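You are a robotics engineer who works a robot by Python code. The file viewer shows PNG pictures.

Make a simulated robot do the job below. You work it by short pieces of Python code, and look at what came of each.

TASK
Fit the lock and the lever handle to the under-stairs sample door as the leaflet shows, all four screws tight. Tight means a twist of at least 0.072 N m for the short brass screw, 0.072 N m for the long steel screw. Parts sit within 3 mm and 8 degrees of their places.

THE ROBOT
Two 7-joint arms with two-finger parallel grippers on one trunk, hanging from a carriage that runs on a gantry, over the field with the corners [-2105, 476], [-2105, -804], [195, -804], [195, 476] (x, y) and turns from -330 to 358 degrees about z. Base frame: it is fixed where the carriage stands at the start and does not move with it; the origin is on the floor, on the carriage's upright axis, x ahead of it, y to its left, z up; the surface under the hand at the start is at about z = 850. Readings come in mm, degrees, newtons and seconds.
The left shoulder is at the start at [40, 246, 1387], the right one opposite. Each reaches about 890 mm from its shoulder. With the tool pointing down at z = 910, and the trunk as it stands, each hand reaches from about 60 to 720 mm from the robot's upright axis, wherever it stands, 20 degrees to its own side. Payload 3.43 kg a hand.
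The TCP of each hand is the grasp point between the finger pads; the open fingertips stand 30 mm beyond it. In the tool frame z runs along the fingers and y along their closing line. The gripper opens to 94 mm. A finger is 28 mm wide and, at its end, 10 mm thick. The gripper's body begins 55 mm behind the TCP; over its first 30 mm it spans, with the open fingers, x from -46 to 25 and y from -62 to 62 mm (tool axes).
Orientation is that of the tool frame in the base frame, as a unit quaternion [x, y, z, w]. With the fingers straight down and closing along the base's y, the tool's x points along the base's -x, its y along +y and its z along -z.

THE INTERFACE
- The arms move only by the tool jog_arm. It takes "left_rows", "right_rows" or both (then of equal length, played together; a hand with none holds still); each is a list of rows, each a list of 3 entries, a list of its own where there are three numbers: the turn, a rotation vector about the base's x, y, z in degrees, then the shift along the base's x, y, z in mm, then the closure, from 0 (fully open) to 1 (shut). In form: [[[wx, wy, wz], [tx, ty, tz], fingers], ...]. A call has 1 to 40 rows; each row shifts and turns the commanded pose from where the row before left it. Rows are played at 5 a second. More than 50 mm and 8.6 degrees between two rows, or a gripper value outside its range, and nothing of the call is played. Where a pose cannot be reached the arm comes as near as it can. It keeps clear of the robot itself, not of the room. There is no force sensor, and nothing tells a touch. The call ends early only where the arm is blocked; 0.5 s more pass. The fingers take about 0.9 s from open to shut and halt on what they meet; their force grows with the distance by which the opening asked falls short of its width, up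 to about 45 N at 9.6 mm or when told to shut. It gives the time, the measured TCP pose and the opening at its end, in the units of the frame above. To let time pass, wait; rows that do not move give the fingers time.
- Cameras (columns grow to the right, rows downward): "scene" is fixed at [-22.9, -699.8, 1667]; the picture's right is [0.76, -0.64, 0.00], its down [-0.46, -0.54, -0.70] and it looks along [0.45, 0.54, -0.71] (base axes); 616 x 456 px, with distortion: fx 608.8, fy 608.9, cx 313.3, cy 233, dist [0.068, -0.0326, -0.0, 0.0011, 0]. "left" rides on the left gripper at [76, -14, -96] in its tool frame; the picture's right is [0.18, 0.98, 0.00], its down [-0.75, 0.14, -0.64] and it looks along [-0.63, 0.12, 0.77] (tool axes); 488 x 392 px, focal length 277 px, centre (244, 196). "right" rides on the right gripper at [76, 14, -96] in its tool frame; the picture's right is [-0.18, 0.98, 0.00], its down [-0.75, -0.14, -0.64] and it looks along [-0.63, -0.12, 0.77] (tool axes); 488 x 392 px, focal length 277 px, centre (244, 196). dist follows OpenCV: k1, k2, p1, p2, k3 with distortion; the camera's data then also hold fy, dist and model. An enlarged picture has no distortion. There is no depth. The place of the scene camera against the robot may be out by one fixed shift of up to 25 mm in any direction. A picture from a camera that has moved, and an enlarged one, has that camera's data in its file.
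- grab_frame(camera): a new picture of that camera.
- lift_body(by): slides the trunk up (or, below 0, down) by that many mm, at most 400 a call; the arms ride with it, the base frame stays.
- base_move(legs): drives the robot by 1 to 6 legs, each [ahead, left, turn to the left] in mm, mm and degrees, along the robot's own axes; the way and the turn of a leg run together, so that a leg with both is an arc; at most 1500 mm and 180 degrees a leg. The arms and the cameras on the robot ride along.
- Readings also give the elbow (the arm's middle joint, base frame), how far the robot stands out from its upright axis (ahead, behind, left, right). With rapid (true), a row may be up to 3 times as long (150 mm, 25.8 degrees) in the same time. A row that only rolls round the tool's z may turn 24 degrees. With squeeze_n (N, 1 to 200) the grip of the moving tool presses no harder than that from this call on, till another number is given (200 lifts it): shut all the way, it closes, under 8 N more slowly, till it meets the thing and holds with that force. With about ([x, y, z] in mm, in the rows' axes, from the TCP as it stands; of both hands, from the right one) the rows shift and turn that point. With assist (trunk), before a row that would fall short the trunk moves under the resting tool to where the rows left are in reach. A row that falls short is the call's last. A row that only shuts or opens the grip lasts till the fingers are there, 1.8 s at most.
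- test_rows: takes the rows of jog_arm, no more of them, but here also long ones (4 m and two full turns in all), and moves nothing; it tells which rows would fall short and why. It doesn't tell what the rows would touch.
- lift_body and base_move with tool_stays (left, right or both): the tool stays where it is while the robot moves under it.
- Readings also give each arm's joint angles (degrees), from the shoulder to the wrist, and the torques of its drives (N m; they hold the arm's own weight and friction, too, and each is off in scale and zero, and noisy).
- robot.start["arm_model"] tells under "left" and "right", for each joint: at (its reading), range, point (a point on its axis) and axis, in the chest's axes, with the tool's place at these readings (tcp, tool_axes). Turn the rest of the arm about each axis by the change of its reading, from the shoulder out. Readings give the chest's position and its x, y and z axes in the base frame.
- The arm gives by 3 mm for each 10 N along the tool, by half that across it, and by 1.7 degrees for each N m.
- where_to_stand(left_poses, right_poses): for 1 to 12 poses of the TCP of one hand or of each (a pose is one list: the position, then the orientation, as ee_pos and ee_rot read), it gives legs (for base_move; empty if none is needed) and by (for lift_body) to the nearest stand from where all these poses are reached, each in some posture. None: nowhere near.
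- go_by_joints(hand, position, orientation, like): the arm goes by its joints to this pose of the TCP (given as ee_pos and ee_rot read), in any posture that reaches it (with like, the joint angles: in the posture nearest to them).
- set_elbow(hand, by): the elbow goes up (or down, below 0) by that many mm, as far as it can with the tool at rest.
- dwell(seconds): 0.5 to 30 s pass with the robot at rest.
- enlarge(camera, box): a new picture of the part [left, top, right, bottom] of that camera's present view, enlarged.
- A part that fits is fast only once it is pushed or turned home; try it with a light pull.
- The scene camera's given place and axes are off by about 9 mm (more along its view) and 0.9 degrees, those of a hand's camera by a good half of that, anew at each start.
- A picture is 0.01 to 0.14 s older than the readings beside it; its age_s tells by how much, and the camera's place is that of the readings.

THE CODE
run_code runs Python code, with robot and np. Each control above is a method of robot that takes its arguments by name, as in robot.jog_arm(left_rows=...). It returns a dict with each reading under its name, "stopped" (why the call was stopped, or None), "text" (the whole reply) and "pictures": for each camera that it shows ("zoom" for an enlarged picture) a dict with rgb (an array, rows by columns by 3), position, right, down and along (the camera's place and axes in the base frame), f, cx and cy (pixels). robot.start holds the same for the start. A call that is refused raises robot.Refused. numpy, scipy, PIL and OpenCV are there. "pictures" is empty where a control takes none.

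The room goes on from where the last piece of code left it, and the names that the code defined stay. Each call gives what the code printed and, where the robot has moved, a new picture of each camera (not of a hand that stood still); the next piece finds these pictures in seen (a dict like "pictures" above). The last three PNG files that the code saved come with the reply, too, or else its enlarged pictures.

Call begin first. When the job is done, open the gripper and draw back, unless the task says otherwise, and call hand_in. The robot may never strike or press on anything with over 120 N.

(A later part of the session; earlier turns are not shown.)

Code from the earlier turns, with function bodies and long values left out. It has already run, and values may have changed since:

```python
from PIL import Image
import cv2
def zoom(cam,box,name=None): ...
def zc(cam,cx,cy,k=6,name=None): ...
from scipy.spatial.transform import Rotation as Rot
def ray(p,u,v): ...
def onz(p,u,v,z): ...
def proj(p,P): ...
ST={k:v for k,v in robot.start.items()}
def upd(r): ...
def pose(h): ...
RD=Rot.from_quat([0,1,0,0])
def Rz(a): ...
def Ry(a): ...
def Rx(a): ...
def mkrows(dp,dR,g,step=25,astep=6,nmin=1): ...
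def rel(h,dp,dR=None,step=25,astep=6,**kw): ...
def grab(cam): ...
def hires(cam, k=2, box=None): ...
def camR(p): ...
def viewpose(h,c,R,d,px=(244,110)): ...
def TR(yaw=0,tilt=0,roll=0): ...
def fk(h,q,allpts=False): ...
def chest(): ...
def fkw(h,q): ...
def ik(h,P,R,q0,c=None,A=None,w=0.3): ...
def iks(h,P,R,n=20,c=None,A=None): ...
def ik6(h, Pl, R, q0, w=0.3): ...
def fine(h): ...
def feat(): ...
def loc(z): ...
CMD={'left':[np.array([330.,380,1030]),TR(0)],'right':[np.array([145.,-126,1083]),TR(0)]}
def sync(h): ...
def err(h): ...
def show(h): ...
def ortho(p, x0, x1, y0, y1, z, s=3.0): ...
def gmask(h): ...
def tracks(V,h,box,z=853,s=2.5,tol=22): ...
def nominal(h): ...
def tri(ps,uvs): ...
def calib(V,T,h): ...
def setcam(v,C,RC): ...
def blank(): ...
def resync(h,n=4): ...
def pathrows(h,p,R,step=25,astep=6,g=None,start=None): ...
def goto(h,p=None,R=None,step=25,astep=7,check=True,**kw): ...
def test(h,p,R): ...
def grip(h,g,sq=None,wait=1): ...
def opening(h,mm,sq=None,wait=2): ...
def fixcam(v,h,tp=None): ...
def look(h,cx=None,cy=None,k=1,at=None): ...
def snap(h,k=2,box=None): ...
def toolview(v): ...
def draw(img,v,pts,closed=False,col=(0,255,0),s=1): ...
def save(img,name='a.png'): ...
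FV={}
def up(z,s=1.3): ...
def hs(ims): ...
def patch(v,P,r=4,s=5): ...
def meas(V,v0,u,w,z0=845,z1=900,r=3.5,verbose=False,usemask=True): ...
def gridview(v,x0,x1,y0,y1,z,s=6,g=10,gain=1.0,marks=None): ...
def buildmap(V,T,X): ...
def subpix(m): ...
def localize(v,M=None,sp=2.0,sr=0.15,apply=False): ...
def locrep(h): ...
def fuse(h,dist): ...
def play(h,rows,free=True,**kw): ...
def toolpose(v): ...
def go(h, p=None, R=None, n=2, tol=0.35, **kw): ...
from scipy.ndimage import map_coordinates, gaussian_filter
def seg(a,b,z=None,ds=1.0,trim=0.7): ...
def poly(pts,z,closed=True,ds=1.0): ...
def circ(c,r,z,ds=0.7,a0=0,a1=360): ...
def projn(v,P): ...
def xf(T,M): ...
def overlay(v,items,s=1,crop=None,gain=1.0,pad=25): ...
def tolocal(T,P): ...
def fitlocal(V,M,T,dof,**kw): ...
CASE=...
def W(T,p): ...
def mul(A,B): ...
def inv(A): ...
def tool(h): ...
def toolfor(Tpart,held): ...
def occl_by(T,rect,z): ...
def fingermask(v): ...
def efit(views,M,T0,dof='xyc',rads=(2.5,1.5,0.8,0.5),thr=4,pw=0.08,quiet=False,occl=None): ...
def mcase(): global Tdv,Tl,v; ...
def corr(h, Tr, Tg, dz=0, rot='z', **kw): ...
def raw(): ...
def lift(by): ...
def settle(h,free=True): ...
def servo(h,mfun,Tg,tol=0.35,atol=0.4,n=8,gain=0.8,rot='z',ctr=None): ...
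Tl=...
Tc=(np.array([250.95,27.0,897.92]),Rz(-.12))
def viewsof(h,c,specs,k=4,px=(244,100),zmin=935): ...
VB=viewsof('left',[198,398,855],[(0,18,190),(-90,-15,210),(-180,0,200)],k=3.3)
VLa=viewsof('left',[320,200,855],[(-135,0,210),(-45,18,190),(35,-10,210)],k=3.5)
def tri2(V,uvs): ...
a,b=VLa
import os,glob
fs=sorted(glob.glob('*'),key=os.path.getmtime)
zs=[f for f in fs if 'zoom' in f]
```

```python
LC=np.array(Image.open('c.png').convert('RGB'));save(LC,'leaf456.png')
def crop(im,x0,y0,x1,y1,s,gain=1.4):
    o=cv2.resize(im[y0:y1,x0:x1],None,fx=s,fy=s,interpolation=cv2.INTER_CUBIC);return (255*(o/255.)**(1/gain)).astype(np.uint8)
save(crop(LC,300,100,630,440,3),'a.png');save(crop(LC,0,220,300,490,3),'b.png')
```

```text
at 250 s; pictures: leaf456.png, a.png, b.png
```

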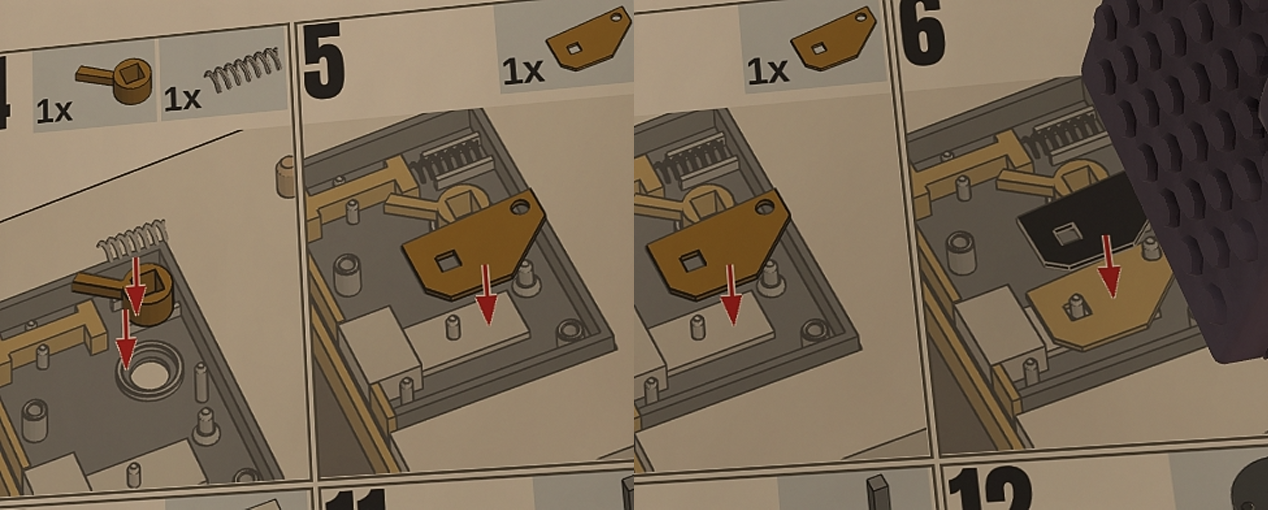

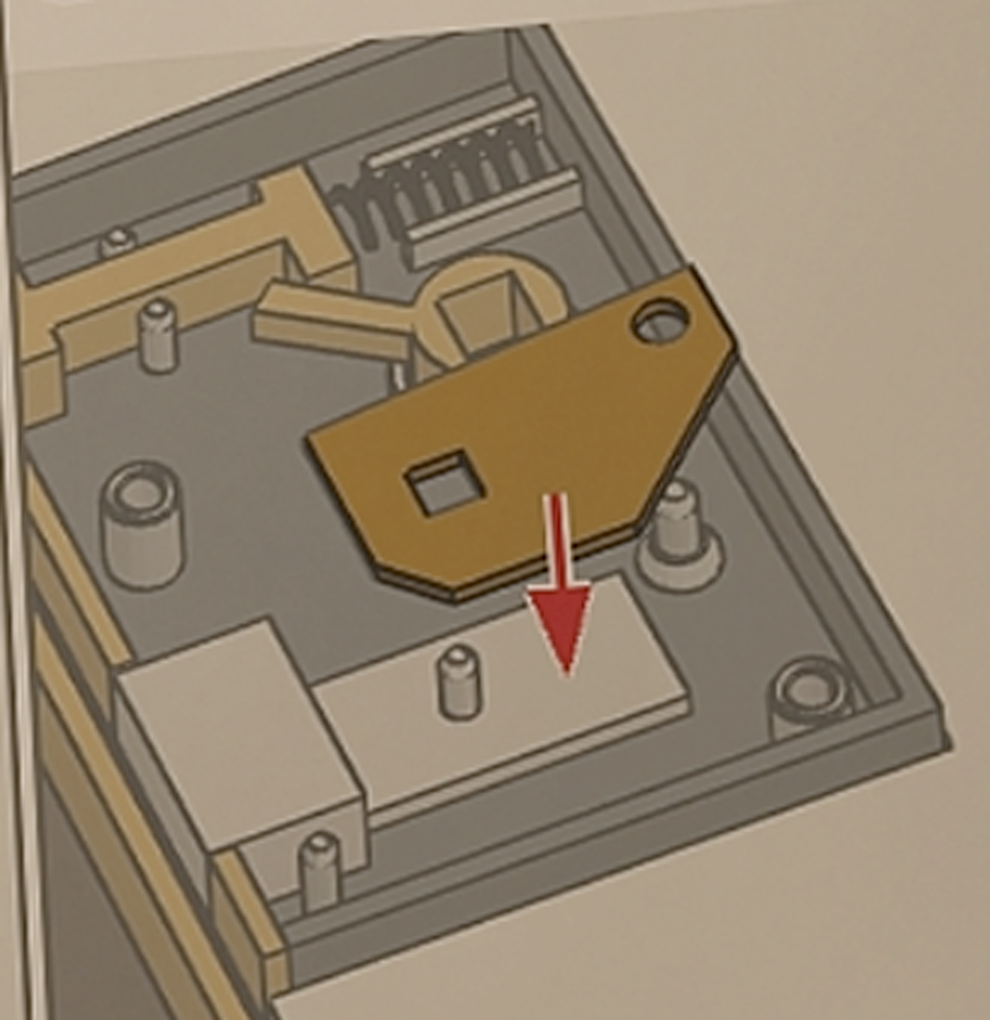

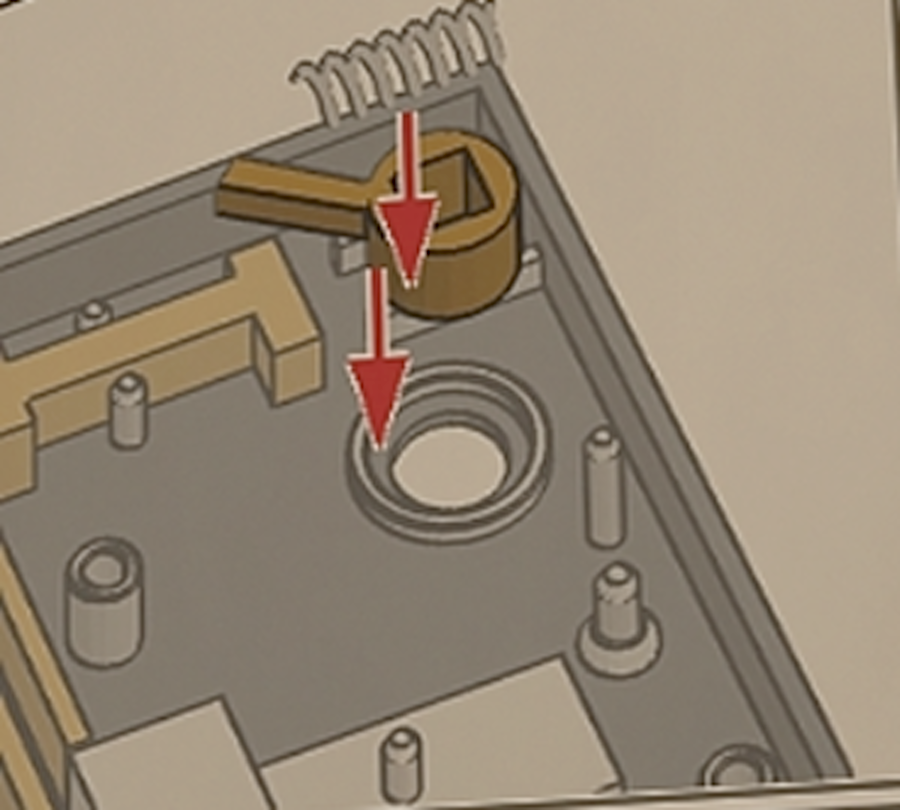

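```python
kp=[((61.95,63.55,0),(141,491)),((7.8,10.4,0),(810,686)),((37.6,12.6,-.3),(676,490)),((86.5,51.5,-3.3),(157,308)),((97.3,51.5,-3.3),(118,237)),((8,65.3,4.2),(319,843)),((-.2,-.6,0),(942,706)),((-.2,-.6,-6.4),(942,745)),((-.2,75.6,0),(265,955)),((14,75.6,0),(213,855)),((41.4,75.6,0),(112,667)),((2.75,2.35,0),(900,697)),((86,22.2,-6.7),(407,235)),((86,2.35,-6.7),(577,172)),((97.1,22.3,-6.7),(367,162)),((97.1,2.35,-6.7),(535,100)),((61.95,63.55,-11),(145,563))]
X=np.array([k[0] for k in kp],float);U=np.array([k[1] for k in kp],float)
A=[];b=[]
for (x,y,z),(u,w) in zip(X,U):
    A+=[[x,y,z,1,0,0,0,0,-u*x,-u*y,-u*z],[0,0,0,0,x,y,z,1,-w*x,-w*y,-w*z]];b+=[u,w]
Pm=np.append(np.linalg.lstsq(np.array(A),np.array(b),rcond=None)[0],1).reshape(3,4)
q=np.c_[X,np.ones(len(X))]@Pm.T;print(np.round(q[:,:2]/q[:,2:]-U,0).T)
def lf(u,w,z):
    H=np.c_[Pm[:,0],Pm[:,1],Pm[:,2]*z+Pm[:,3]];a=np.linalg.solve(H,[u,w,1]);return a[:2]/a[2]
for n,(u,w,z) in {'latch tail far':(303,165,-3.5),'latch tail near':(353,263,-3.5),'tail near in':(308,277,-3.5),'latch head rear':(57,345,-1),'bolt front a':(116,678,-1),'bolt rear a':(269,621,-1),'bolt rear b':(362,794,-1),'bolt front b':(210,853,-1),'stump':(458,654,-.5),'stump foot':(461,706,-9),'tail a':(622,575,-9),'tail b':(690,692,-9),'arm tip a':(273,282,-1),'arm tip b':(253,313,-1),'arm root a':(417,304,-1),'arm root b':(410,334,-1),'sq1':(437,302,-1),'sq2':(515,271,-1),'spring a':(345,205,-7.5),'spring b':(535,140,-7.5)}.items(): print(n,lf(u,w,z))
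```

```text
[[-1. -0. -3. -1. -1.  3. -1. -1. -0. -1. -0.  3.  1.  1. -1.  1.  1.]
 [-1.  1. -1.  1.  1. -3.  0.  2.  1.  2.  1. -2.  2. -1.  3. -2. -4.]]
latch tail far [97.46 29.45]
latch tail near [82.79 29.88]
tail near in [83.22 34.97]
latch head rear [84.84 63.79]
bolt front a [40.83 75.42]
bolt rear a [40.71 57.63]
bolt rear b [15.61 57.68]
bolt front b [15.33 75.31]
stump [27.7  41.43]
stump foot [27.84 41.3 ]
tail a [36.35 19.1 ]
tail b [19.24 18.88]
arm tip a [82.23 39.39]
arm tip b [79.34 42.97]
arm root a [72.6  26.72]
arm root b [69.23 28.99]
sq1 [71.89 24.71]
sq2 [72.   15.63]
spring a [93.73 26.28]
spring b [92.6  4.5]
at 250 s; pictures: none, as the robot has not moved
```

```python
ZT=851.2
BOLT=np.vstack([poly([(-12.8,0),(12.8,0),(12.8,-17.7),(-12.8,-17.7)],10.3,ds=.6),poly([(9,-22),(9,-56),(-9,-56),(-9,-22)],2.2,False,ds=.8)])
Tb=(np.array([212.8,371.4,ZT]),Rz(-85.2))
for vv in VB: efit(vv,BOLT,Tb,'xyc',rads=(1.5,.8,.4))
Tb=efit(VB,BOLT,Tb,'xyzc',rads=(1.5,.8,.4));Tb[0][2]=ZT
save(hs([overlay(vv,[(BOLT,Tb)]) for vv in VB]),'a.png')
def yawof(T): return T[1].as_euler('xyz',degrees=True)[2]
goto('left',[230,330,980],TR(-85))
opening('left',22.5)
g=W(Tb,[0,-8.85,10.3-5.5+30]);go('left',g+[0,0,14],TR(yawof(Tb)));settle('left')
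v=look('left',k=2.4,at=W(Tb,[0,-20,5]));Tv=efit(v,BOLT,Tb,'xyc');print(g,tolocal(Tv,CMD['left'][0]));save(overlay(v,[(BOLT,Tv)],1.5),'b.png')
```

```text
fit [213.06 370.82 851.2 ] rot [  0.     0.   -85.72] n 245 / 246 in0.2: 0.68
  fit [212.63 371.28 851.2 ] rot [  0.     0.   -85.27] n 235 / 246 in0.2: 0.85
  fit [212.82 371.35 851.62] rot [  0.     0.   -85.39] n 480 / 492 in0.2: 0.76
  fit [212.35 371.36 851.2 ] rot [  0.     0.   -85.68] n 180 / 246 in0.2: 0.80
[204.   370.64 886.  ] [ 0.08 -8.38 48.8 ]
at 263 s; pictures: scene, left, a.png, b.png
```

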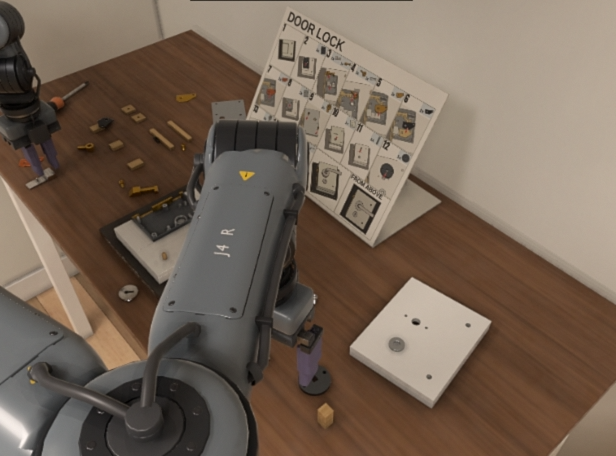

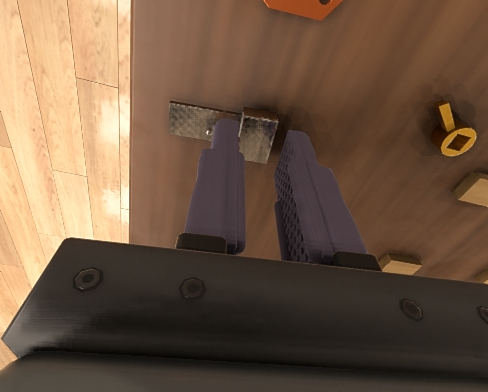

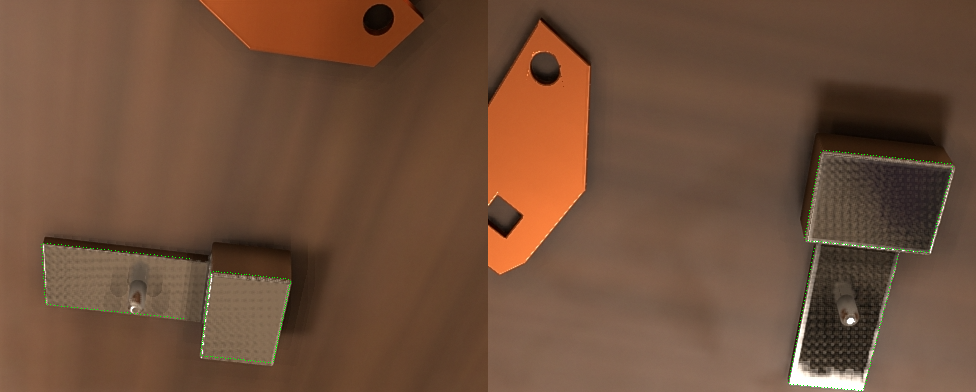

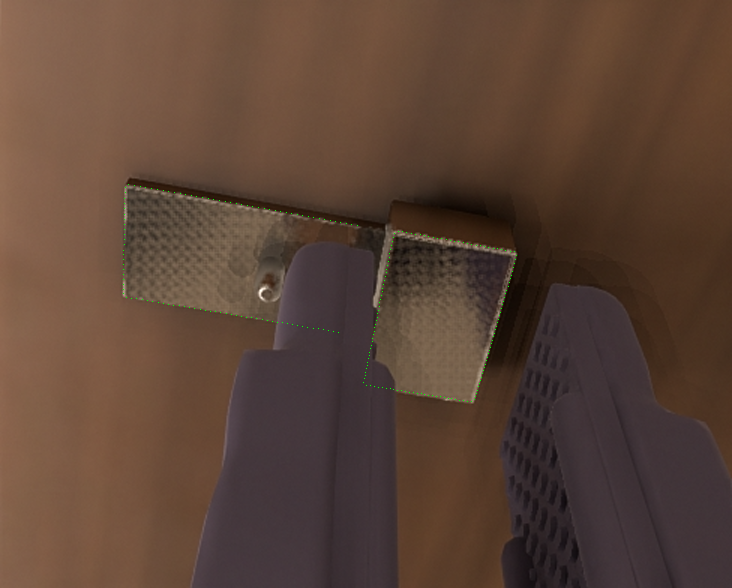

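```python
go('left',g,step=7);show('left')
print(grip('left',1,sq=25,wait=3))
v=look('left',k=2.4,at=W(Tb,[0,-20,5]));Tv=efit(v,BOLT,Tb,'xyc');HELD=mul(inv(tool('left')),Tv);print(HELD[0])
rel('left',[0,0,40],step=10);settle('left')
def heldfit(h,M,held,c,k=2.4,dof='xyzabc',rads=(1.2,.6,.4),s=1.5,name='a.png'):
    T0=mul(tool(h),held);v=look(h,k=k,at=W(T0,c));T=efit(v,M,T0,dof,rads=rads,quiet=True);hd=mul(inv(v['tool']),T)
    print('held',hd[0],(RD*hd[1]).as_euler('xyz',degrees=True),'open',ST[h+'_opening'])
    if name: save(overlay(v,[(M,T)],s),name)
    return hd
H1=heldfit('left',BOLT,HELD,[0,-20,5],dof='xyc');H2=heldfit('left',BOLT,HELD,[0,-20,5])
```

```text
left cmd [204.04 370.71 885.88] err [ 0.06  0.09 -0.18  0.06 -0.06  0.01] open 22.5 q [  72   69 -111  111  -56  -19   42]
17.1
  fit [213.44 370.9  851.2 ] rot [  0.     0.   -85.93] n 107 / 246 in0.2: 0.79
[-0.53  9.11 35.2 ]
held [-0.99  9.26 35.2 ] [-0.04 -0.04 -1.13] open 17.1
held [ 1.54 10.01 32.14] [-0.92  3.48 -0.81] open 17.1
at 268 s; pictures: scene, left, a.png
```

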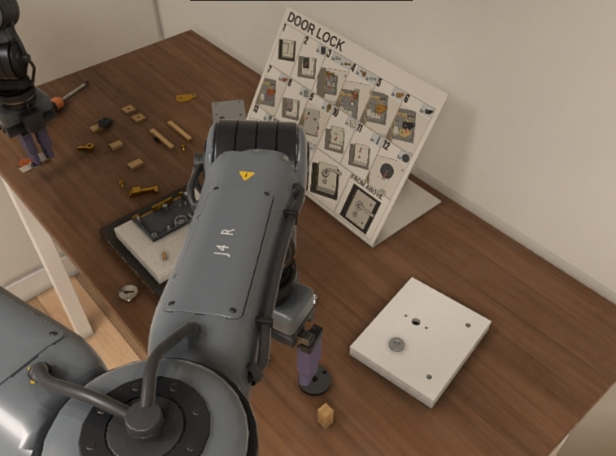

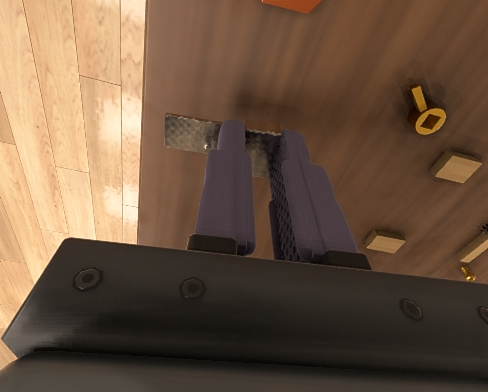

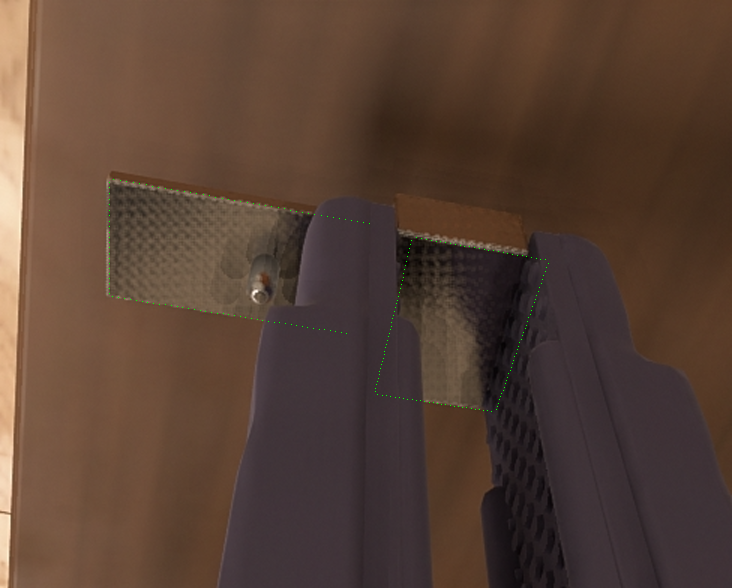

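```python
HELD=(np.array([-0.8,8.85,35.2]),RD*Rz(-.5))
def intarget(p,yaw=0): return mul(Tc,(np.array(p,float),Rz(yaw)))
def locate(h,M=None,T=None,occl=None,dof='xyzc',k=2):
    # true tool pose from the case's edges
    global v,Tl
    M=CASE if M is None else M;T=Tc if T is None else T
    v=snap(h) if k==2 else k;Tl=efit(v,M,T,dof,quiet=True,occl=occl)
    tp=mul(T,mul(inv(Tl),v['tool']));fixcam(v,h,tp);return tp
def mpart():
    tp=locate('left');Tr=mul(tp,HELD);L=mul(inv(Tc),Tr)
    print('part in case',L[0],L[1].as_euler('xyz',degrees=True),'vis-cmd',tp[0]-CMD['left'][0]);return Tr
Tg=intarget([27.7,76.5,-11]);p,R=toolfor(Tg,HELD)
goto('left',CMD['left'][0]+[0,0,40]);goto('left',p+[0,0,45],R);go('left',p+[0,0,18],R,step=10);settle('left')
Tr=servo('left',mpart,Tg,atol=.6,gain=.6,ctr=[0,-9,0])
save(overlay(v,[(CASE,Tc),(BOLT,Tr)])[:540])
```

```text
part in case [27.53 75.88  6.26] [ 0.    0.   -0.04] vis-cmd [-0.19 -0.81 -1.01]
part in case [27.47 75.91  6.29] [ 0.    0.   -0.03] vis-cmd [-0.36 -1.15 -0.98]
part in case [27.48 75.91  6.26] [ 0.    0.   -0.04] vis-cmd [-0.49 -1.51 -1.01]
part in case [31.22 76.38  2.88] [ 0.    0.   -0.25] vis-cmd [ 2.21 -1.6  -3.82]
part in case [24.33 77.08  6.91] [ 0.    0.   -0.04] vis-cmd [-0.87 -1.19 -0.03]
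part in case [27.32 75.81  6.63] [ 0.    0.   -0.05] vis-cmd [-0.91 -1.66 -0.17]
part in case [27.94 76.65  6.43] [ 0.    0.   -0.05] vis-cmd [-0.62 -0.87 -0.33]
at 278 s; pictures: scene, left, a.png
```

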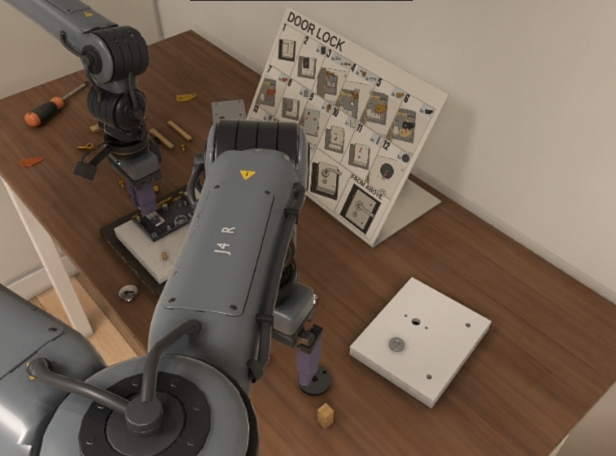

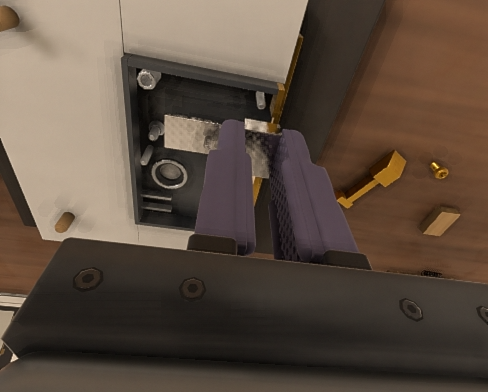

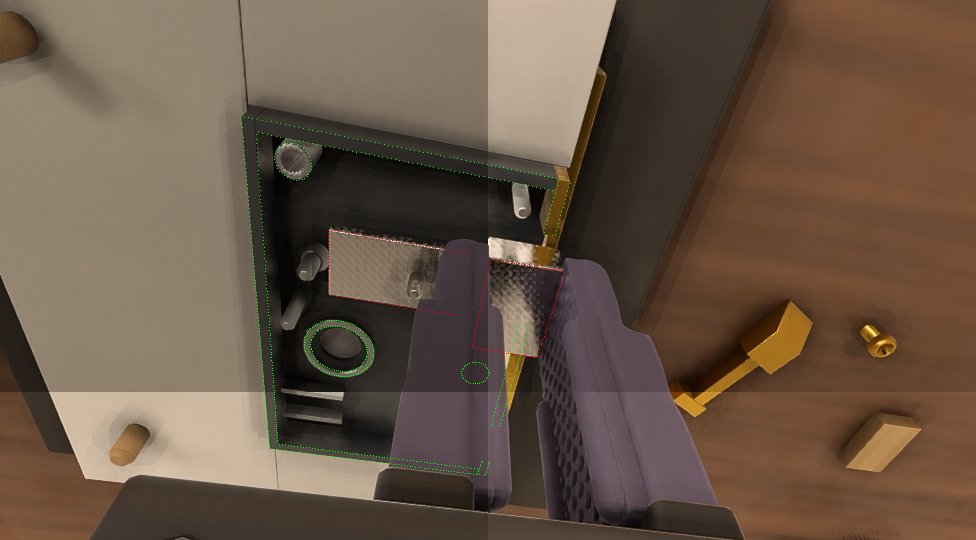

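```python
def toframe(M,Tfrom,Tto):
    T=mul(inv(Tto),Tfrom);P,t=xf(T,M);return np.hstack([P,t])
DOUT=np.vstack([poly([(250,103.05),(214.4,103.05),(214.4,-45.8),(395.3,-45.8),(395.3,103.05),(359.7,103.05)],891.5,False,1.5),seg((215,26.2),(249,26.2),891.5,1.5),seg((360,26.2),(395,26.2),891.5,1.5)])
ID=(np.zeros(3),Rot.identity())
REF=np.vstack([CASE,toframe(DOUT,ID,Tc)])
def score(v,M,T,tol=0.25):
    # mean edge strength on the model
    im=v['blur'];P,Tn=xf(T,M);H,W_=im.shape[:2];uv,z=projn(v,P);t=projn(v,P+Tn*.1)[0]-uv;t/=np.linalg.norm(t,axis=1)[:,None];n=np.stack([-t[:,1],t[:,0]],1)
    ok=(z>10)&(uv[:,0]>3)&(uv[:,0]<W_-3)&(uv[:,1]>3)&(uv[:,1]<H-3);ok[ok]&=fingermask(v)[uv[ok,1].astype(int),uv[ok,0].astype(int)]>0
    f=lambda Q:np.stack([map_coordinates(im[...,c],[Q[:,1]-.5,Q[:,0]-.5],order=1) for c in range(3)],-1)
    g=np.linalg.norm(f(uv[ok]+n[ok]*.7)-f(uv[ok]-n[ok]*.7),axis=1);return np.sqrt(g).mean()
VOFF={'left':np.zeros(3),'right':np.zeros(3)}
def locate(h,M=None,T=None,occl=None,dof='xyzc',view=None):
    global v,Tl
    M=REF if M is None else M;T=Tc if T is None else T
    v=snap(h) if view is None else view
    best=None
    for st,rads in [(VOFF[h],(1.2,.7,.4)),(np.zeros(3),(2.5,1.5,.8,.4))]:
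        Ti=efit(v,M,(T[0]-st,T[1]),dof,quiet=True,occl=occl,rads=rads);s=score(v,M,Ti)
        if best is None or s>best[0]: best=(s,Ti)
    Tl=best[1];tp=mul(T,mul(inv(Tl),v['tool']));VOFF[h]=tp[0]-v['tool'][0];fixcam(v,h,tp);v['score']=best[0];return tp
def mpart(h='left'):
    tp=locate(h);Tr=mul(tp,HELD);L=mul(inv(Tc),Tr)
    print('part in case',L[0],L[1].as_euler('xyz',degrees=True),'vis-cmd',tp[0]-CMD[h][0],'sc %.2f'%v['score']);return Tr
def descend(mfun,zt,step=2,over=1.5,Tr=None):
    # lower by the trunk until the part stops or is 'over' below zt
    Tr=mfun() if Tr is None else Tr;lag=0
    while True:
        z0=Tr[0][2];d=min(step if z0-zt<6 else 2*step,max(1.0,z0-zt));lift(-d);Tr=mfun();got=z0-Tr[0][2]
        lag=max(0,lag+d-got-0.15)
        if lag>1.3: print('stopped, lag',round(lag,1),'above target',round(Tr[0][2]-zt,2));return Tr
        if Tr[0][2]<zt-over: print('below target');return Tr
lift(-4.5);Tr=servo('left',mpart,Tg,atol=.6,gain=.6,tol=.45,ctr=[0,-9,0])
Tr=descend(mpart,Tg[0][2],Tr=Tr)
save(overlay(v,[(REF,Tc),(BOLT,Tr)])[:540])
```

```text
part in case [28.   76.7   2.15] [ 0.   0.  -0.1] vis-cmd [-0.57 -0.83 -0.1 ] sc 6.03
part in case [27.87 76.78 -1.6 ] [ 0.   0.  -0.1] vis-cmd [-0.7  -0.74  0.15] sc 5.96
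part in case [28.1  76.78 -5.52] [ 0.    0.   -0.13] vis-cmd [-0.48 -0.75  0.23] sc 5.93
part in case [27.81 76.95 -8.25] [ 0.    0.   -0.13] vis-cmd [-0.77 -0.57 -0.51] sc 5.92
part in case [28.06 76.57 -9.78] [ 0.    0.   -0.14] vis-cmd [-0.51 -0.95 -0.04] sc 5.88
part in case [ 28.15  76.6  -10.58] [ 0.    0.   -0.15] vis-cmd [-0.43 -0.92  0.38] sc 5.76
part in case [ 28.13  76.6  -10.58] [ 0.    0.   -0.15] vis-cmd [-0.45 -0.93  1.38] sc 5.86
stopped, lag 1.4 above target 0.42
at 283 s; pictures: scene, right, left, a.png
```

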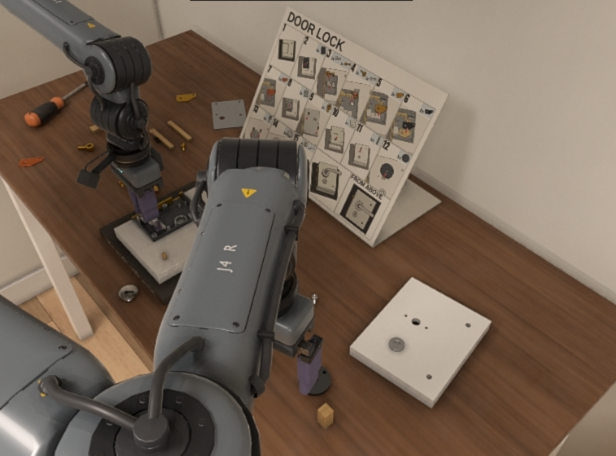

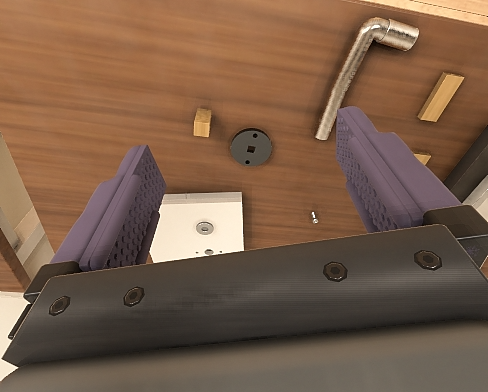

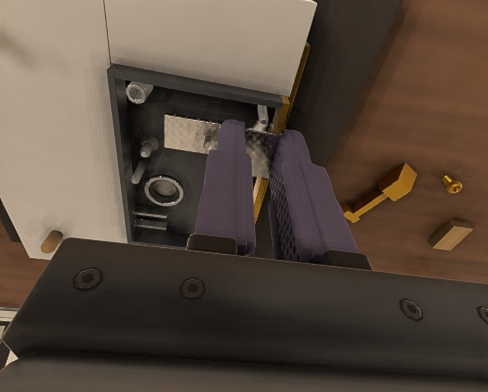

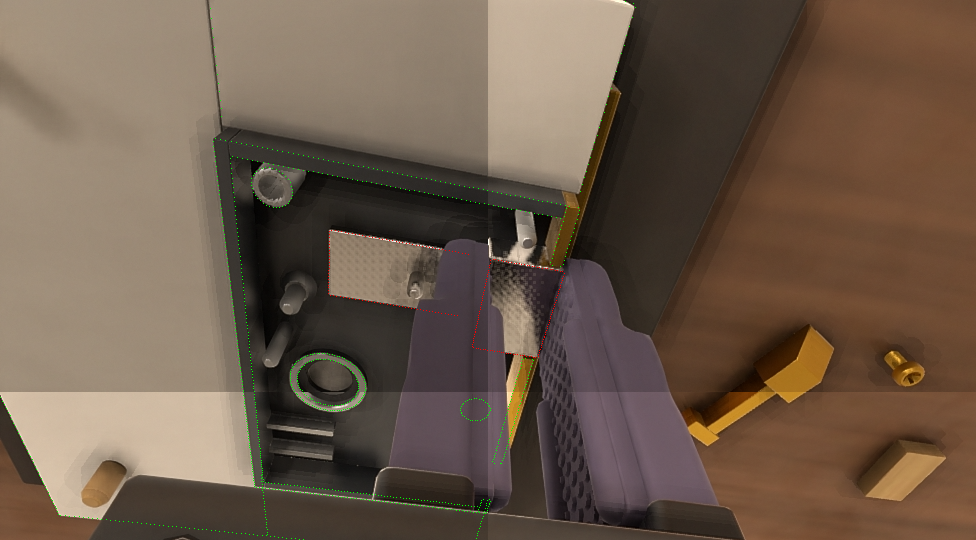

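```python
lift(1.0);rel('left',[0,-.9,0],free=False);Tr=mpart()
opening('left',22);lift(14);rel('left',[0,0,20]);
def inspect_case(yaw=-90,tilt=14,d=185,c=[305,66,893],op=None):
    R=TR(yaw,tilt);p=viewpose('left',c,R,d,(244,100));goto('left',p,R)
    if op: opening('left',op)
    settle('left');locate('left');return v
def caseview(v,z,s=7,box=(-5,113,-5,92),gain=1.6):
    w=dict(v);Ti=inv(Tc);setcam(w,W(Ti,v['position']),Ti[1].as_matrix()@camR(v));return gridview(w,*box,z,s,10,gain)
v=inspect_case(op=94)
Tb=efit(v,BOLT,intarget([27.7,75.7,-10.7]),'xyc');L=mul(inv(Tc),Tb);print(L[0],yawof(L));save(caseview(v,-0.5,6))
```

```text
part in case [ 27.65  76.12 -10.58] [ 0.    0.   -0.17] vis-cmd [-0.93 -0.5   0.38] sc 5.79
  fit [278.6  102.16 887.22] rot [0.   0.   0.53] n 212 / 246 in0.2: 0.70
[ 27.49  75.22 -10.7 ] 0.6499184645750469
at 292 s; pictures: scene, right, left, a.png
```

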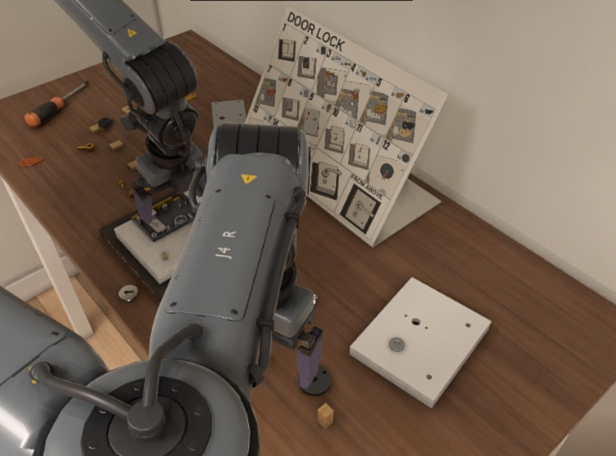

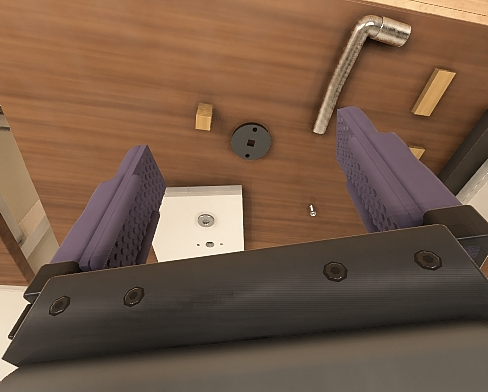

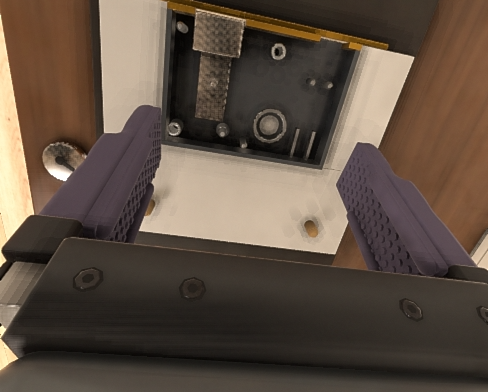

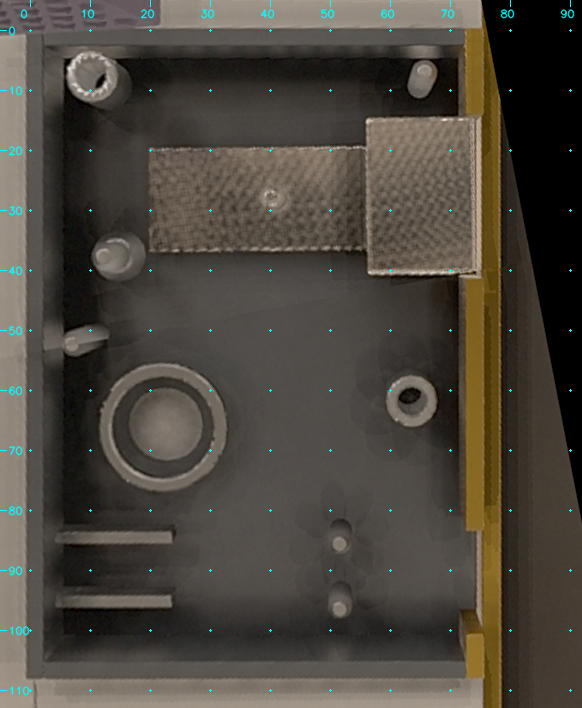

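```python
def planeview(v,O,ex,ey,box,s=8,g=5,gain=1.6):
    # view on the plane through O spanned by ex (rows) and ey (columns)
    ex=np.array(ex,float);ey=np.array(ey,float);Rm=np.array([ex,ey,np.cross(ex,ey)])
    w=dict(v);setcam(w,Rm@(v['position']-O),Rm@camR(v));return gridview(w,*box,0,s,g,gain)
tv=toolview(FV['left',20]);a=planeview(tv,[14,0,0],[0,0,1],[0,1,0],(-25,35,-35,35))
tv=toolview(FV['left',50]);b=planeview(tv,[0,25.1,0],[0,0,1],[1,0,0],(-25,35,-25,25))
save(hs([a,b]))
```

```text
at 292 s; pictures: a.png
```

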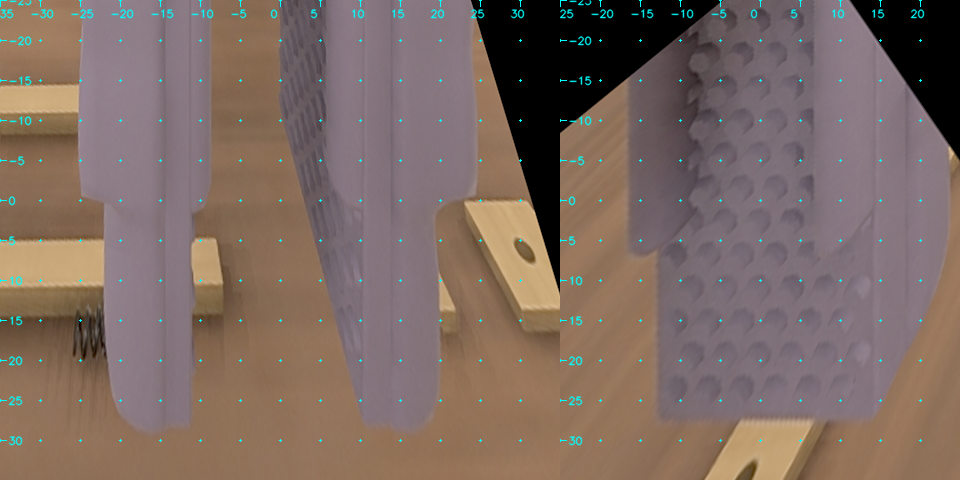

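```python
goto('left',[300,0,985],TR(-90,0))
FC={}
for mm in [94.2,60,30]:
    o=opening('left',mm,wait=4);ims=[]
    for s in (-1,1):
        b=toolview(fixcam(dict(f=276.9,cx=244.,cy=196.),'left'));u,w=proj(b,[0,s*o/2,30]);z=look('left',u,w,4);FC[mm,s]=z;tv=toolview(z);im=np.clip(255*(z['rgb']/255.)**.6,0,255).astype(np.uint8)
        for x in (-14,14):
            q=proj(tv,[x,s*o/2,30]);cv2.circle(im,(int(q[0]),int(q[1])),2,(0,255,0),-1);print(o,s,x,q)
        ims.append(im)
    save(hs(ims),'f%d.png'%mm)
```

```text
93.6 -1 -14 [243.76 293.42]
93.6 -1 14 [243.92  87.2 ]
93.6 1 -14 [203.78 279.02]
93.6 1 14 [291.69 103.45]
59.5 -1 -14 [235.77 289.14]
59.5 -1 14 [254.23  89.09]
59.5 1 -14 [207.65 281.67]
59.5 1 14 [281.72 101.06]
29.6 -1 -14 [228.38 285.97]
29.6 -1 14 [261.97  91.09]
29.6 1 -14 [215.13 282.05]
29.6 1 14 [276.34  96.84]
at 299 s; pictures: scene, left, f94.png, f60.png, f30.png
```

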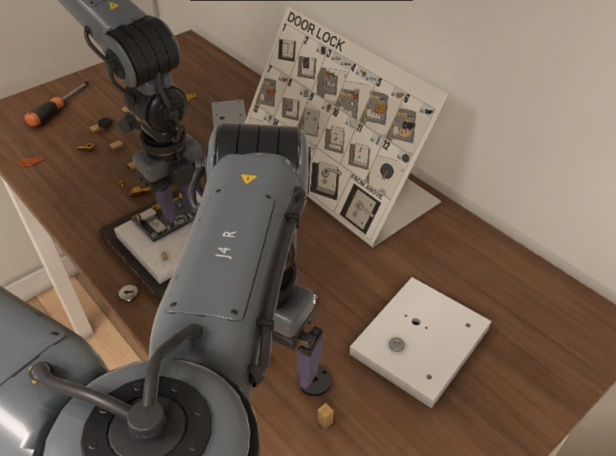

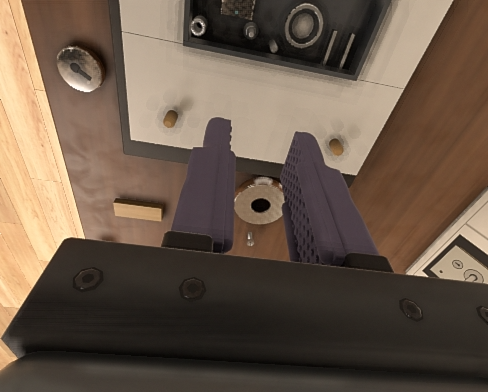

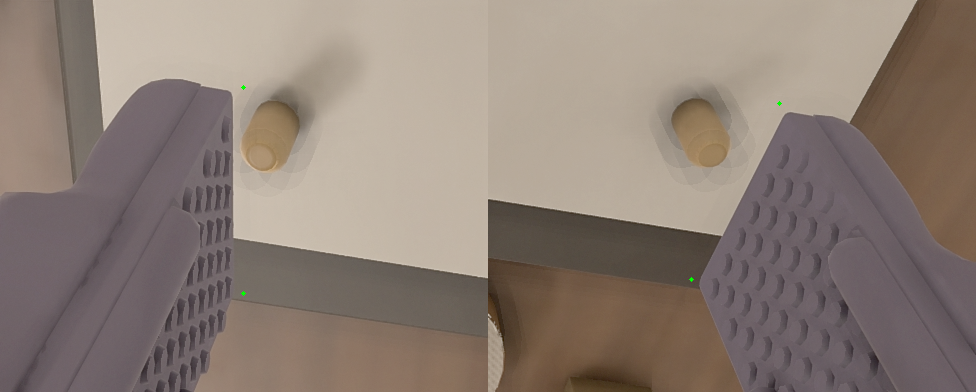

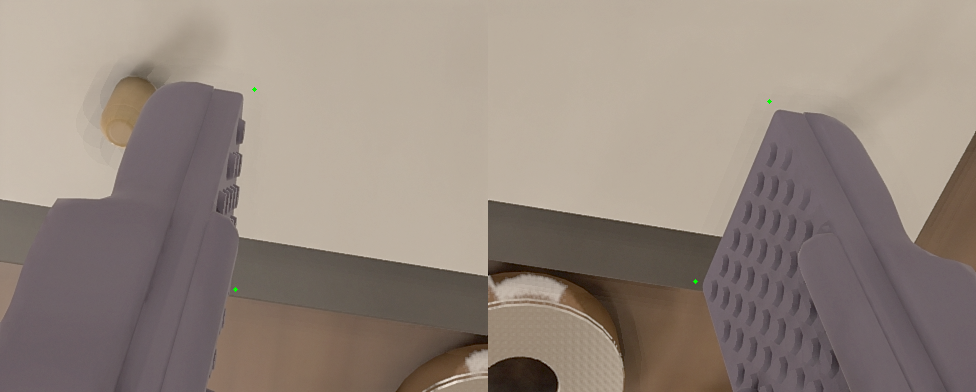

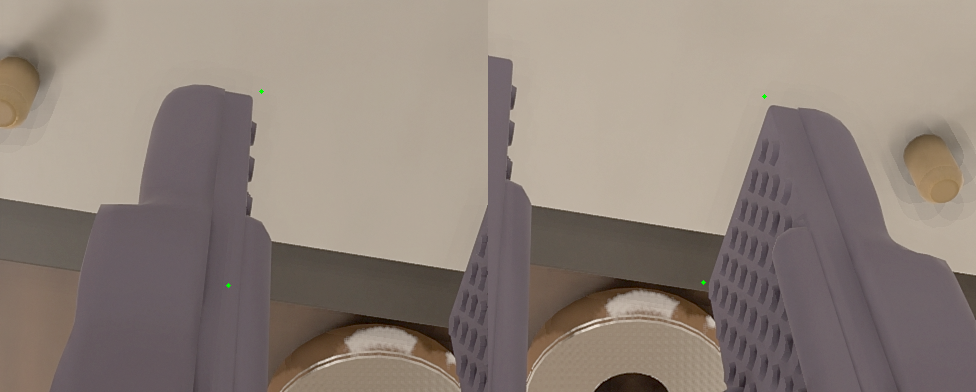

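```python
LATCH=np.vstack([poly([(-7.9,-10.4),(7.9,-10.4),(7.9,-23.1),(-7.9,-23.1)],10.3,ds=.6),poly([(2.9,-27),(2.9,-51.6),(7.5,-51.6),(7.5,-57.1),(-7.5,-57.1),(-7.5,-51.6),(-2.9,-51.6),(-2.9,-27)],7.5,False,ds=.6)])
Tla=(np.array([297.0,214.6,ZT]),Rz(60.3))
for vv in VLa: efit(vv,LATCH,Tla,'xyc',rads=(1.2,.6,.4))
Tla=efit(VLa,LATCH,Tla,'xyzc',rads=(1.2,.6,.4));Tla[0][2]=ZT
opening('left',45)
g=W(Tla,[0,4.2,1.6+30]);R=TR(yawof(Tla)+90)
goto('left',g+[0,0,70],R);go('left',g+[0,0,20],R);settle('left');show('left')
v=look('left',k=2.0,at=W(Tla,[0,-15,5]));Tv=efit(v,LATCH,Tla,'xyc');print(g,tolocal(Tv,CMD['left'][0]));save(overlay(v,[(LATCH,Tv)],1.5),'b.png')
```

```text
fit [296.9  214.72 851.2 ] rot [ 0.    0.   61.75] n 205 / 224 in0.2: 0.98
  fit [297.67 214.77 851.2 ] rot [ 0.    0.   61.85] n 188 / 224 in0.2: 0.80
  fit [296.98 214.82 851.68] rot [ 0.    0.   61.83] n 353 / 448 in0.2: 0.89
left cmd [293.5  217.32 902.38] err [ 0.2   0.48 -0.38  0.02  0.07  0.02] open 44.3 q [  86   36 -124  101  -55   -9  -55]
  fit [297.06 214.44 851.2 ] rot [ 0.    0.   61.89] n 189 / 224 in0.2: 0.89
[293.28 216.81 882.8 ] [ 0.87  4.5  51.18]
at 306 s; pictures: scene, left, b.png
```

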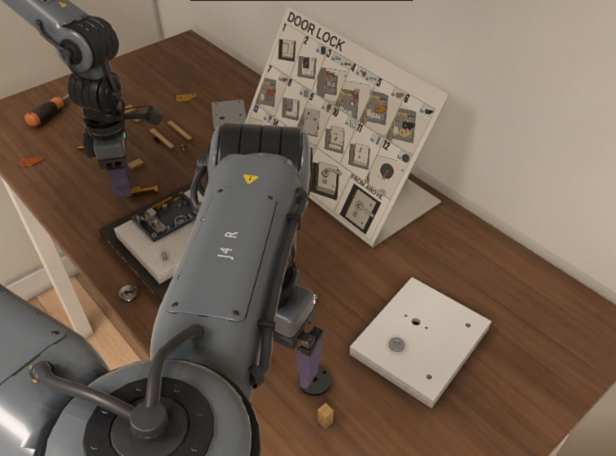

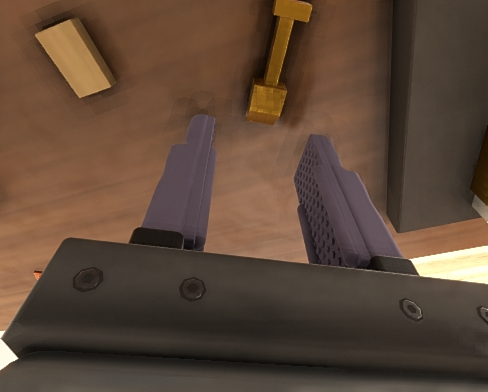

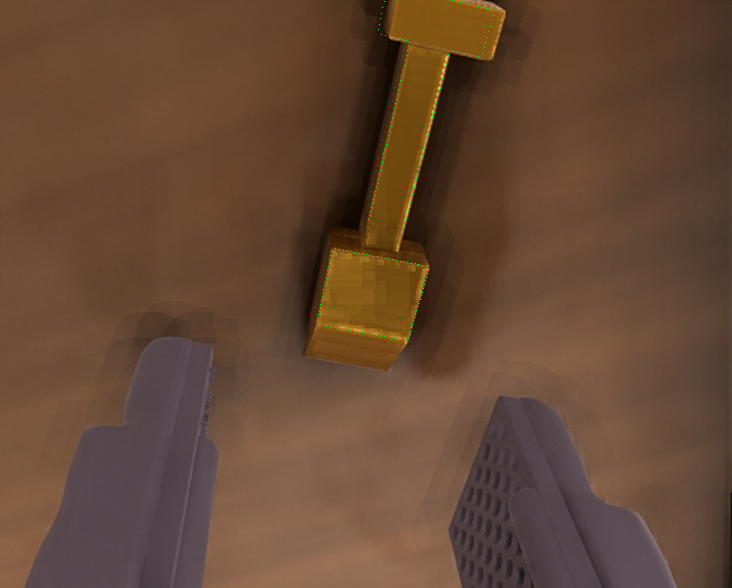

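```python
LATCH=np.vstack([poly([(-7.9,-10.4),(7.9,-10.4),(7.9,-23.1),(-7.9,-23.1)],10.3,ds=.6),poly([(2.9,-27),(2.9,-51.6),(6,-51.6),(6,-57.1),(-9,-57.1),(-9,-51.6),(-2.9,-51.6),(-2.9,-27)],7.5,False,ds=.6)])
opening('left',21)
g=W(Tv,[0,4.2,1.6+30]);go('left',g+[0,0,16],TR(yawof(Tv)+90));settle('left')
def mfree(h,M,T0,c,k=2.0,dof='xyc',rads=(2,1,.5)):
    global v
    v=look(h,k=k,at=W(T0,c));return efit(v,M,T0,dof,rads=rads,quiet=True)
Tv=mfree('left',LATCH,Tv,[0,-15,5]);print(tolocal(Tv,CMD['left'][0]),'screw',tolocal(Tv,[300.4,245,860]))
go('left',W(Tv,[0,4.2,1.6+30]),step=8);Tv=mfree('left',LATCH,Tv,[0,-15,5]);print(tolocal(Tv,CMD['left'][0]))
print(grip('left',1,sq=35,wait=3))
Tv=mfree('left',LATCH,Tv,[0,-15,5]);HELD=mul(inv(tool('left')),Tv);print(HELD[0],(RD*HELD[1]).as_euler('xyz',degrees=True))
lift(12);rel('left',[0,0,25],step=10);settle('left')
H1=heldfit('left',LATCH,HELD,[0,-15,5],k=2,dof='xyc')
```

```text
[ 0.23  4.56 47.6 ] screw [28.74 11.93  8.8 ]
[ 0.03  3.87 31.6 ]
14.8
[ 3.9  -0.14 31.6 ] [  0.     0.   -90.47]
held [ 4.1  -0.17 31.6 ] [  0.   -0.  -90.5] open 14.8
at 314 s; pictures: scene, right, left, a.png
```

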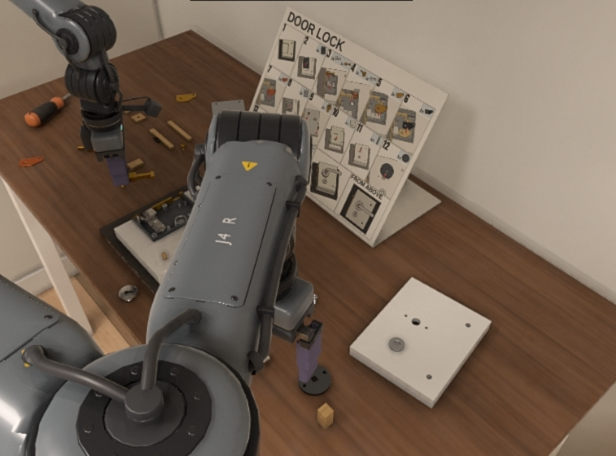

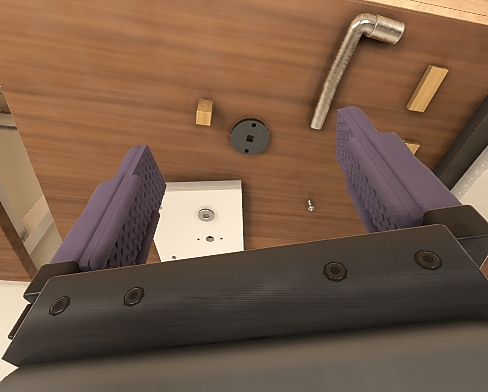

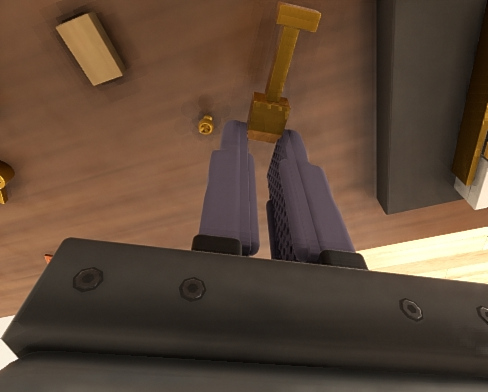

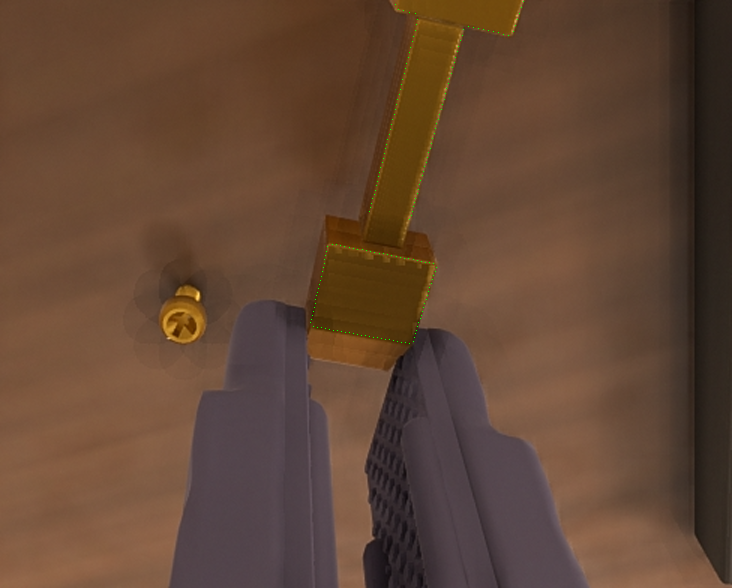

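```python
HELD=H1
Tg=intarget([91.9,87.4,-10.7]);p,R=toolfor(Tg,HELD)
goto('left',CMD['left'][0]+[0,0,45]);goto('left',p+[0,0,45],R);go('left',p+[0,0,18],R,step=10);settle('left');show('left')
VOFF['left']=np.zeros(3)
Tr=servo('left',mpart,Tg,atol=.5,gain=.6,ctr=[0,-25,0])
save(overlay(v,[(REF,Tc),(LATCH,Tr)])[:540])
```

```text
left cmd [342.2  118.45 936.67] err [-1.2   0.25 -0.37  0.   -0.12 -0.08] open 14.8 q [  90   18 -126   90  -54    0 -108]
part in case [90.02 86.93  7.11] [ 0.   -0.04  0.14] vis-cmd [-1.28 -0.61 -0.03] sc 6.61
part in case [91.27 86.99  6.91] [ 0.   -0.07  0.1 ] vis-cmd [-0.81 -1.42 -0.22] sc 6.76
part in case [91.29 87.05  6.92] [ 0.   -0.07  0.12] vis-cmd [-1.14 -1.61 -0.2 ] sc 6.78
part in case [91.89 87.25  7.14] [ 0.   -0.1   0.11] vis-cmd [-0.55 -1.95 -0.  ] sc 6.74
at 322 s; pictures: scene, left, a.png
```

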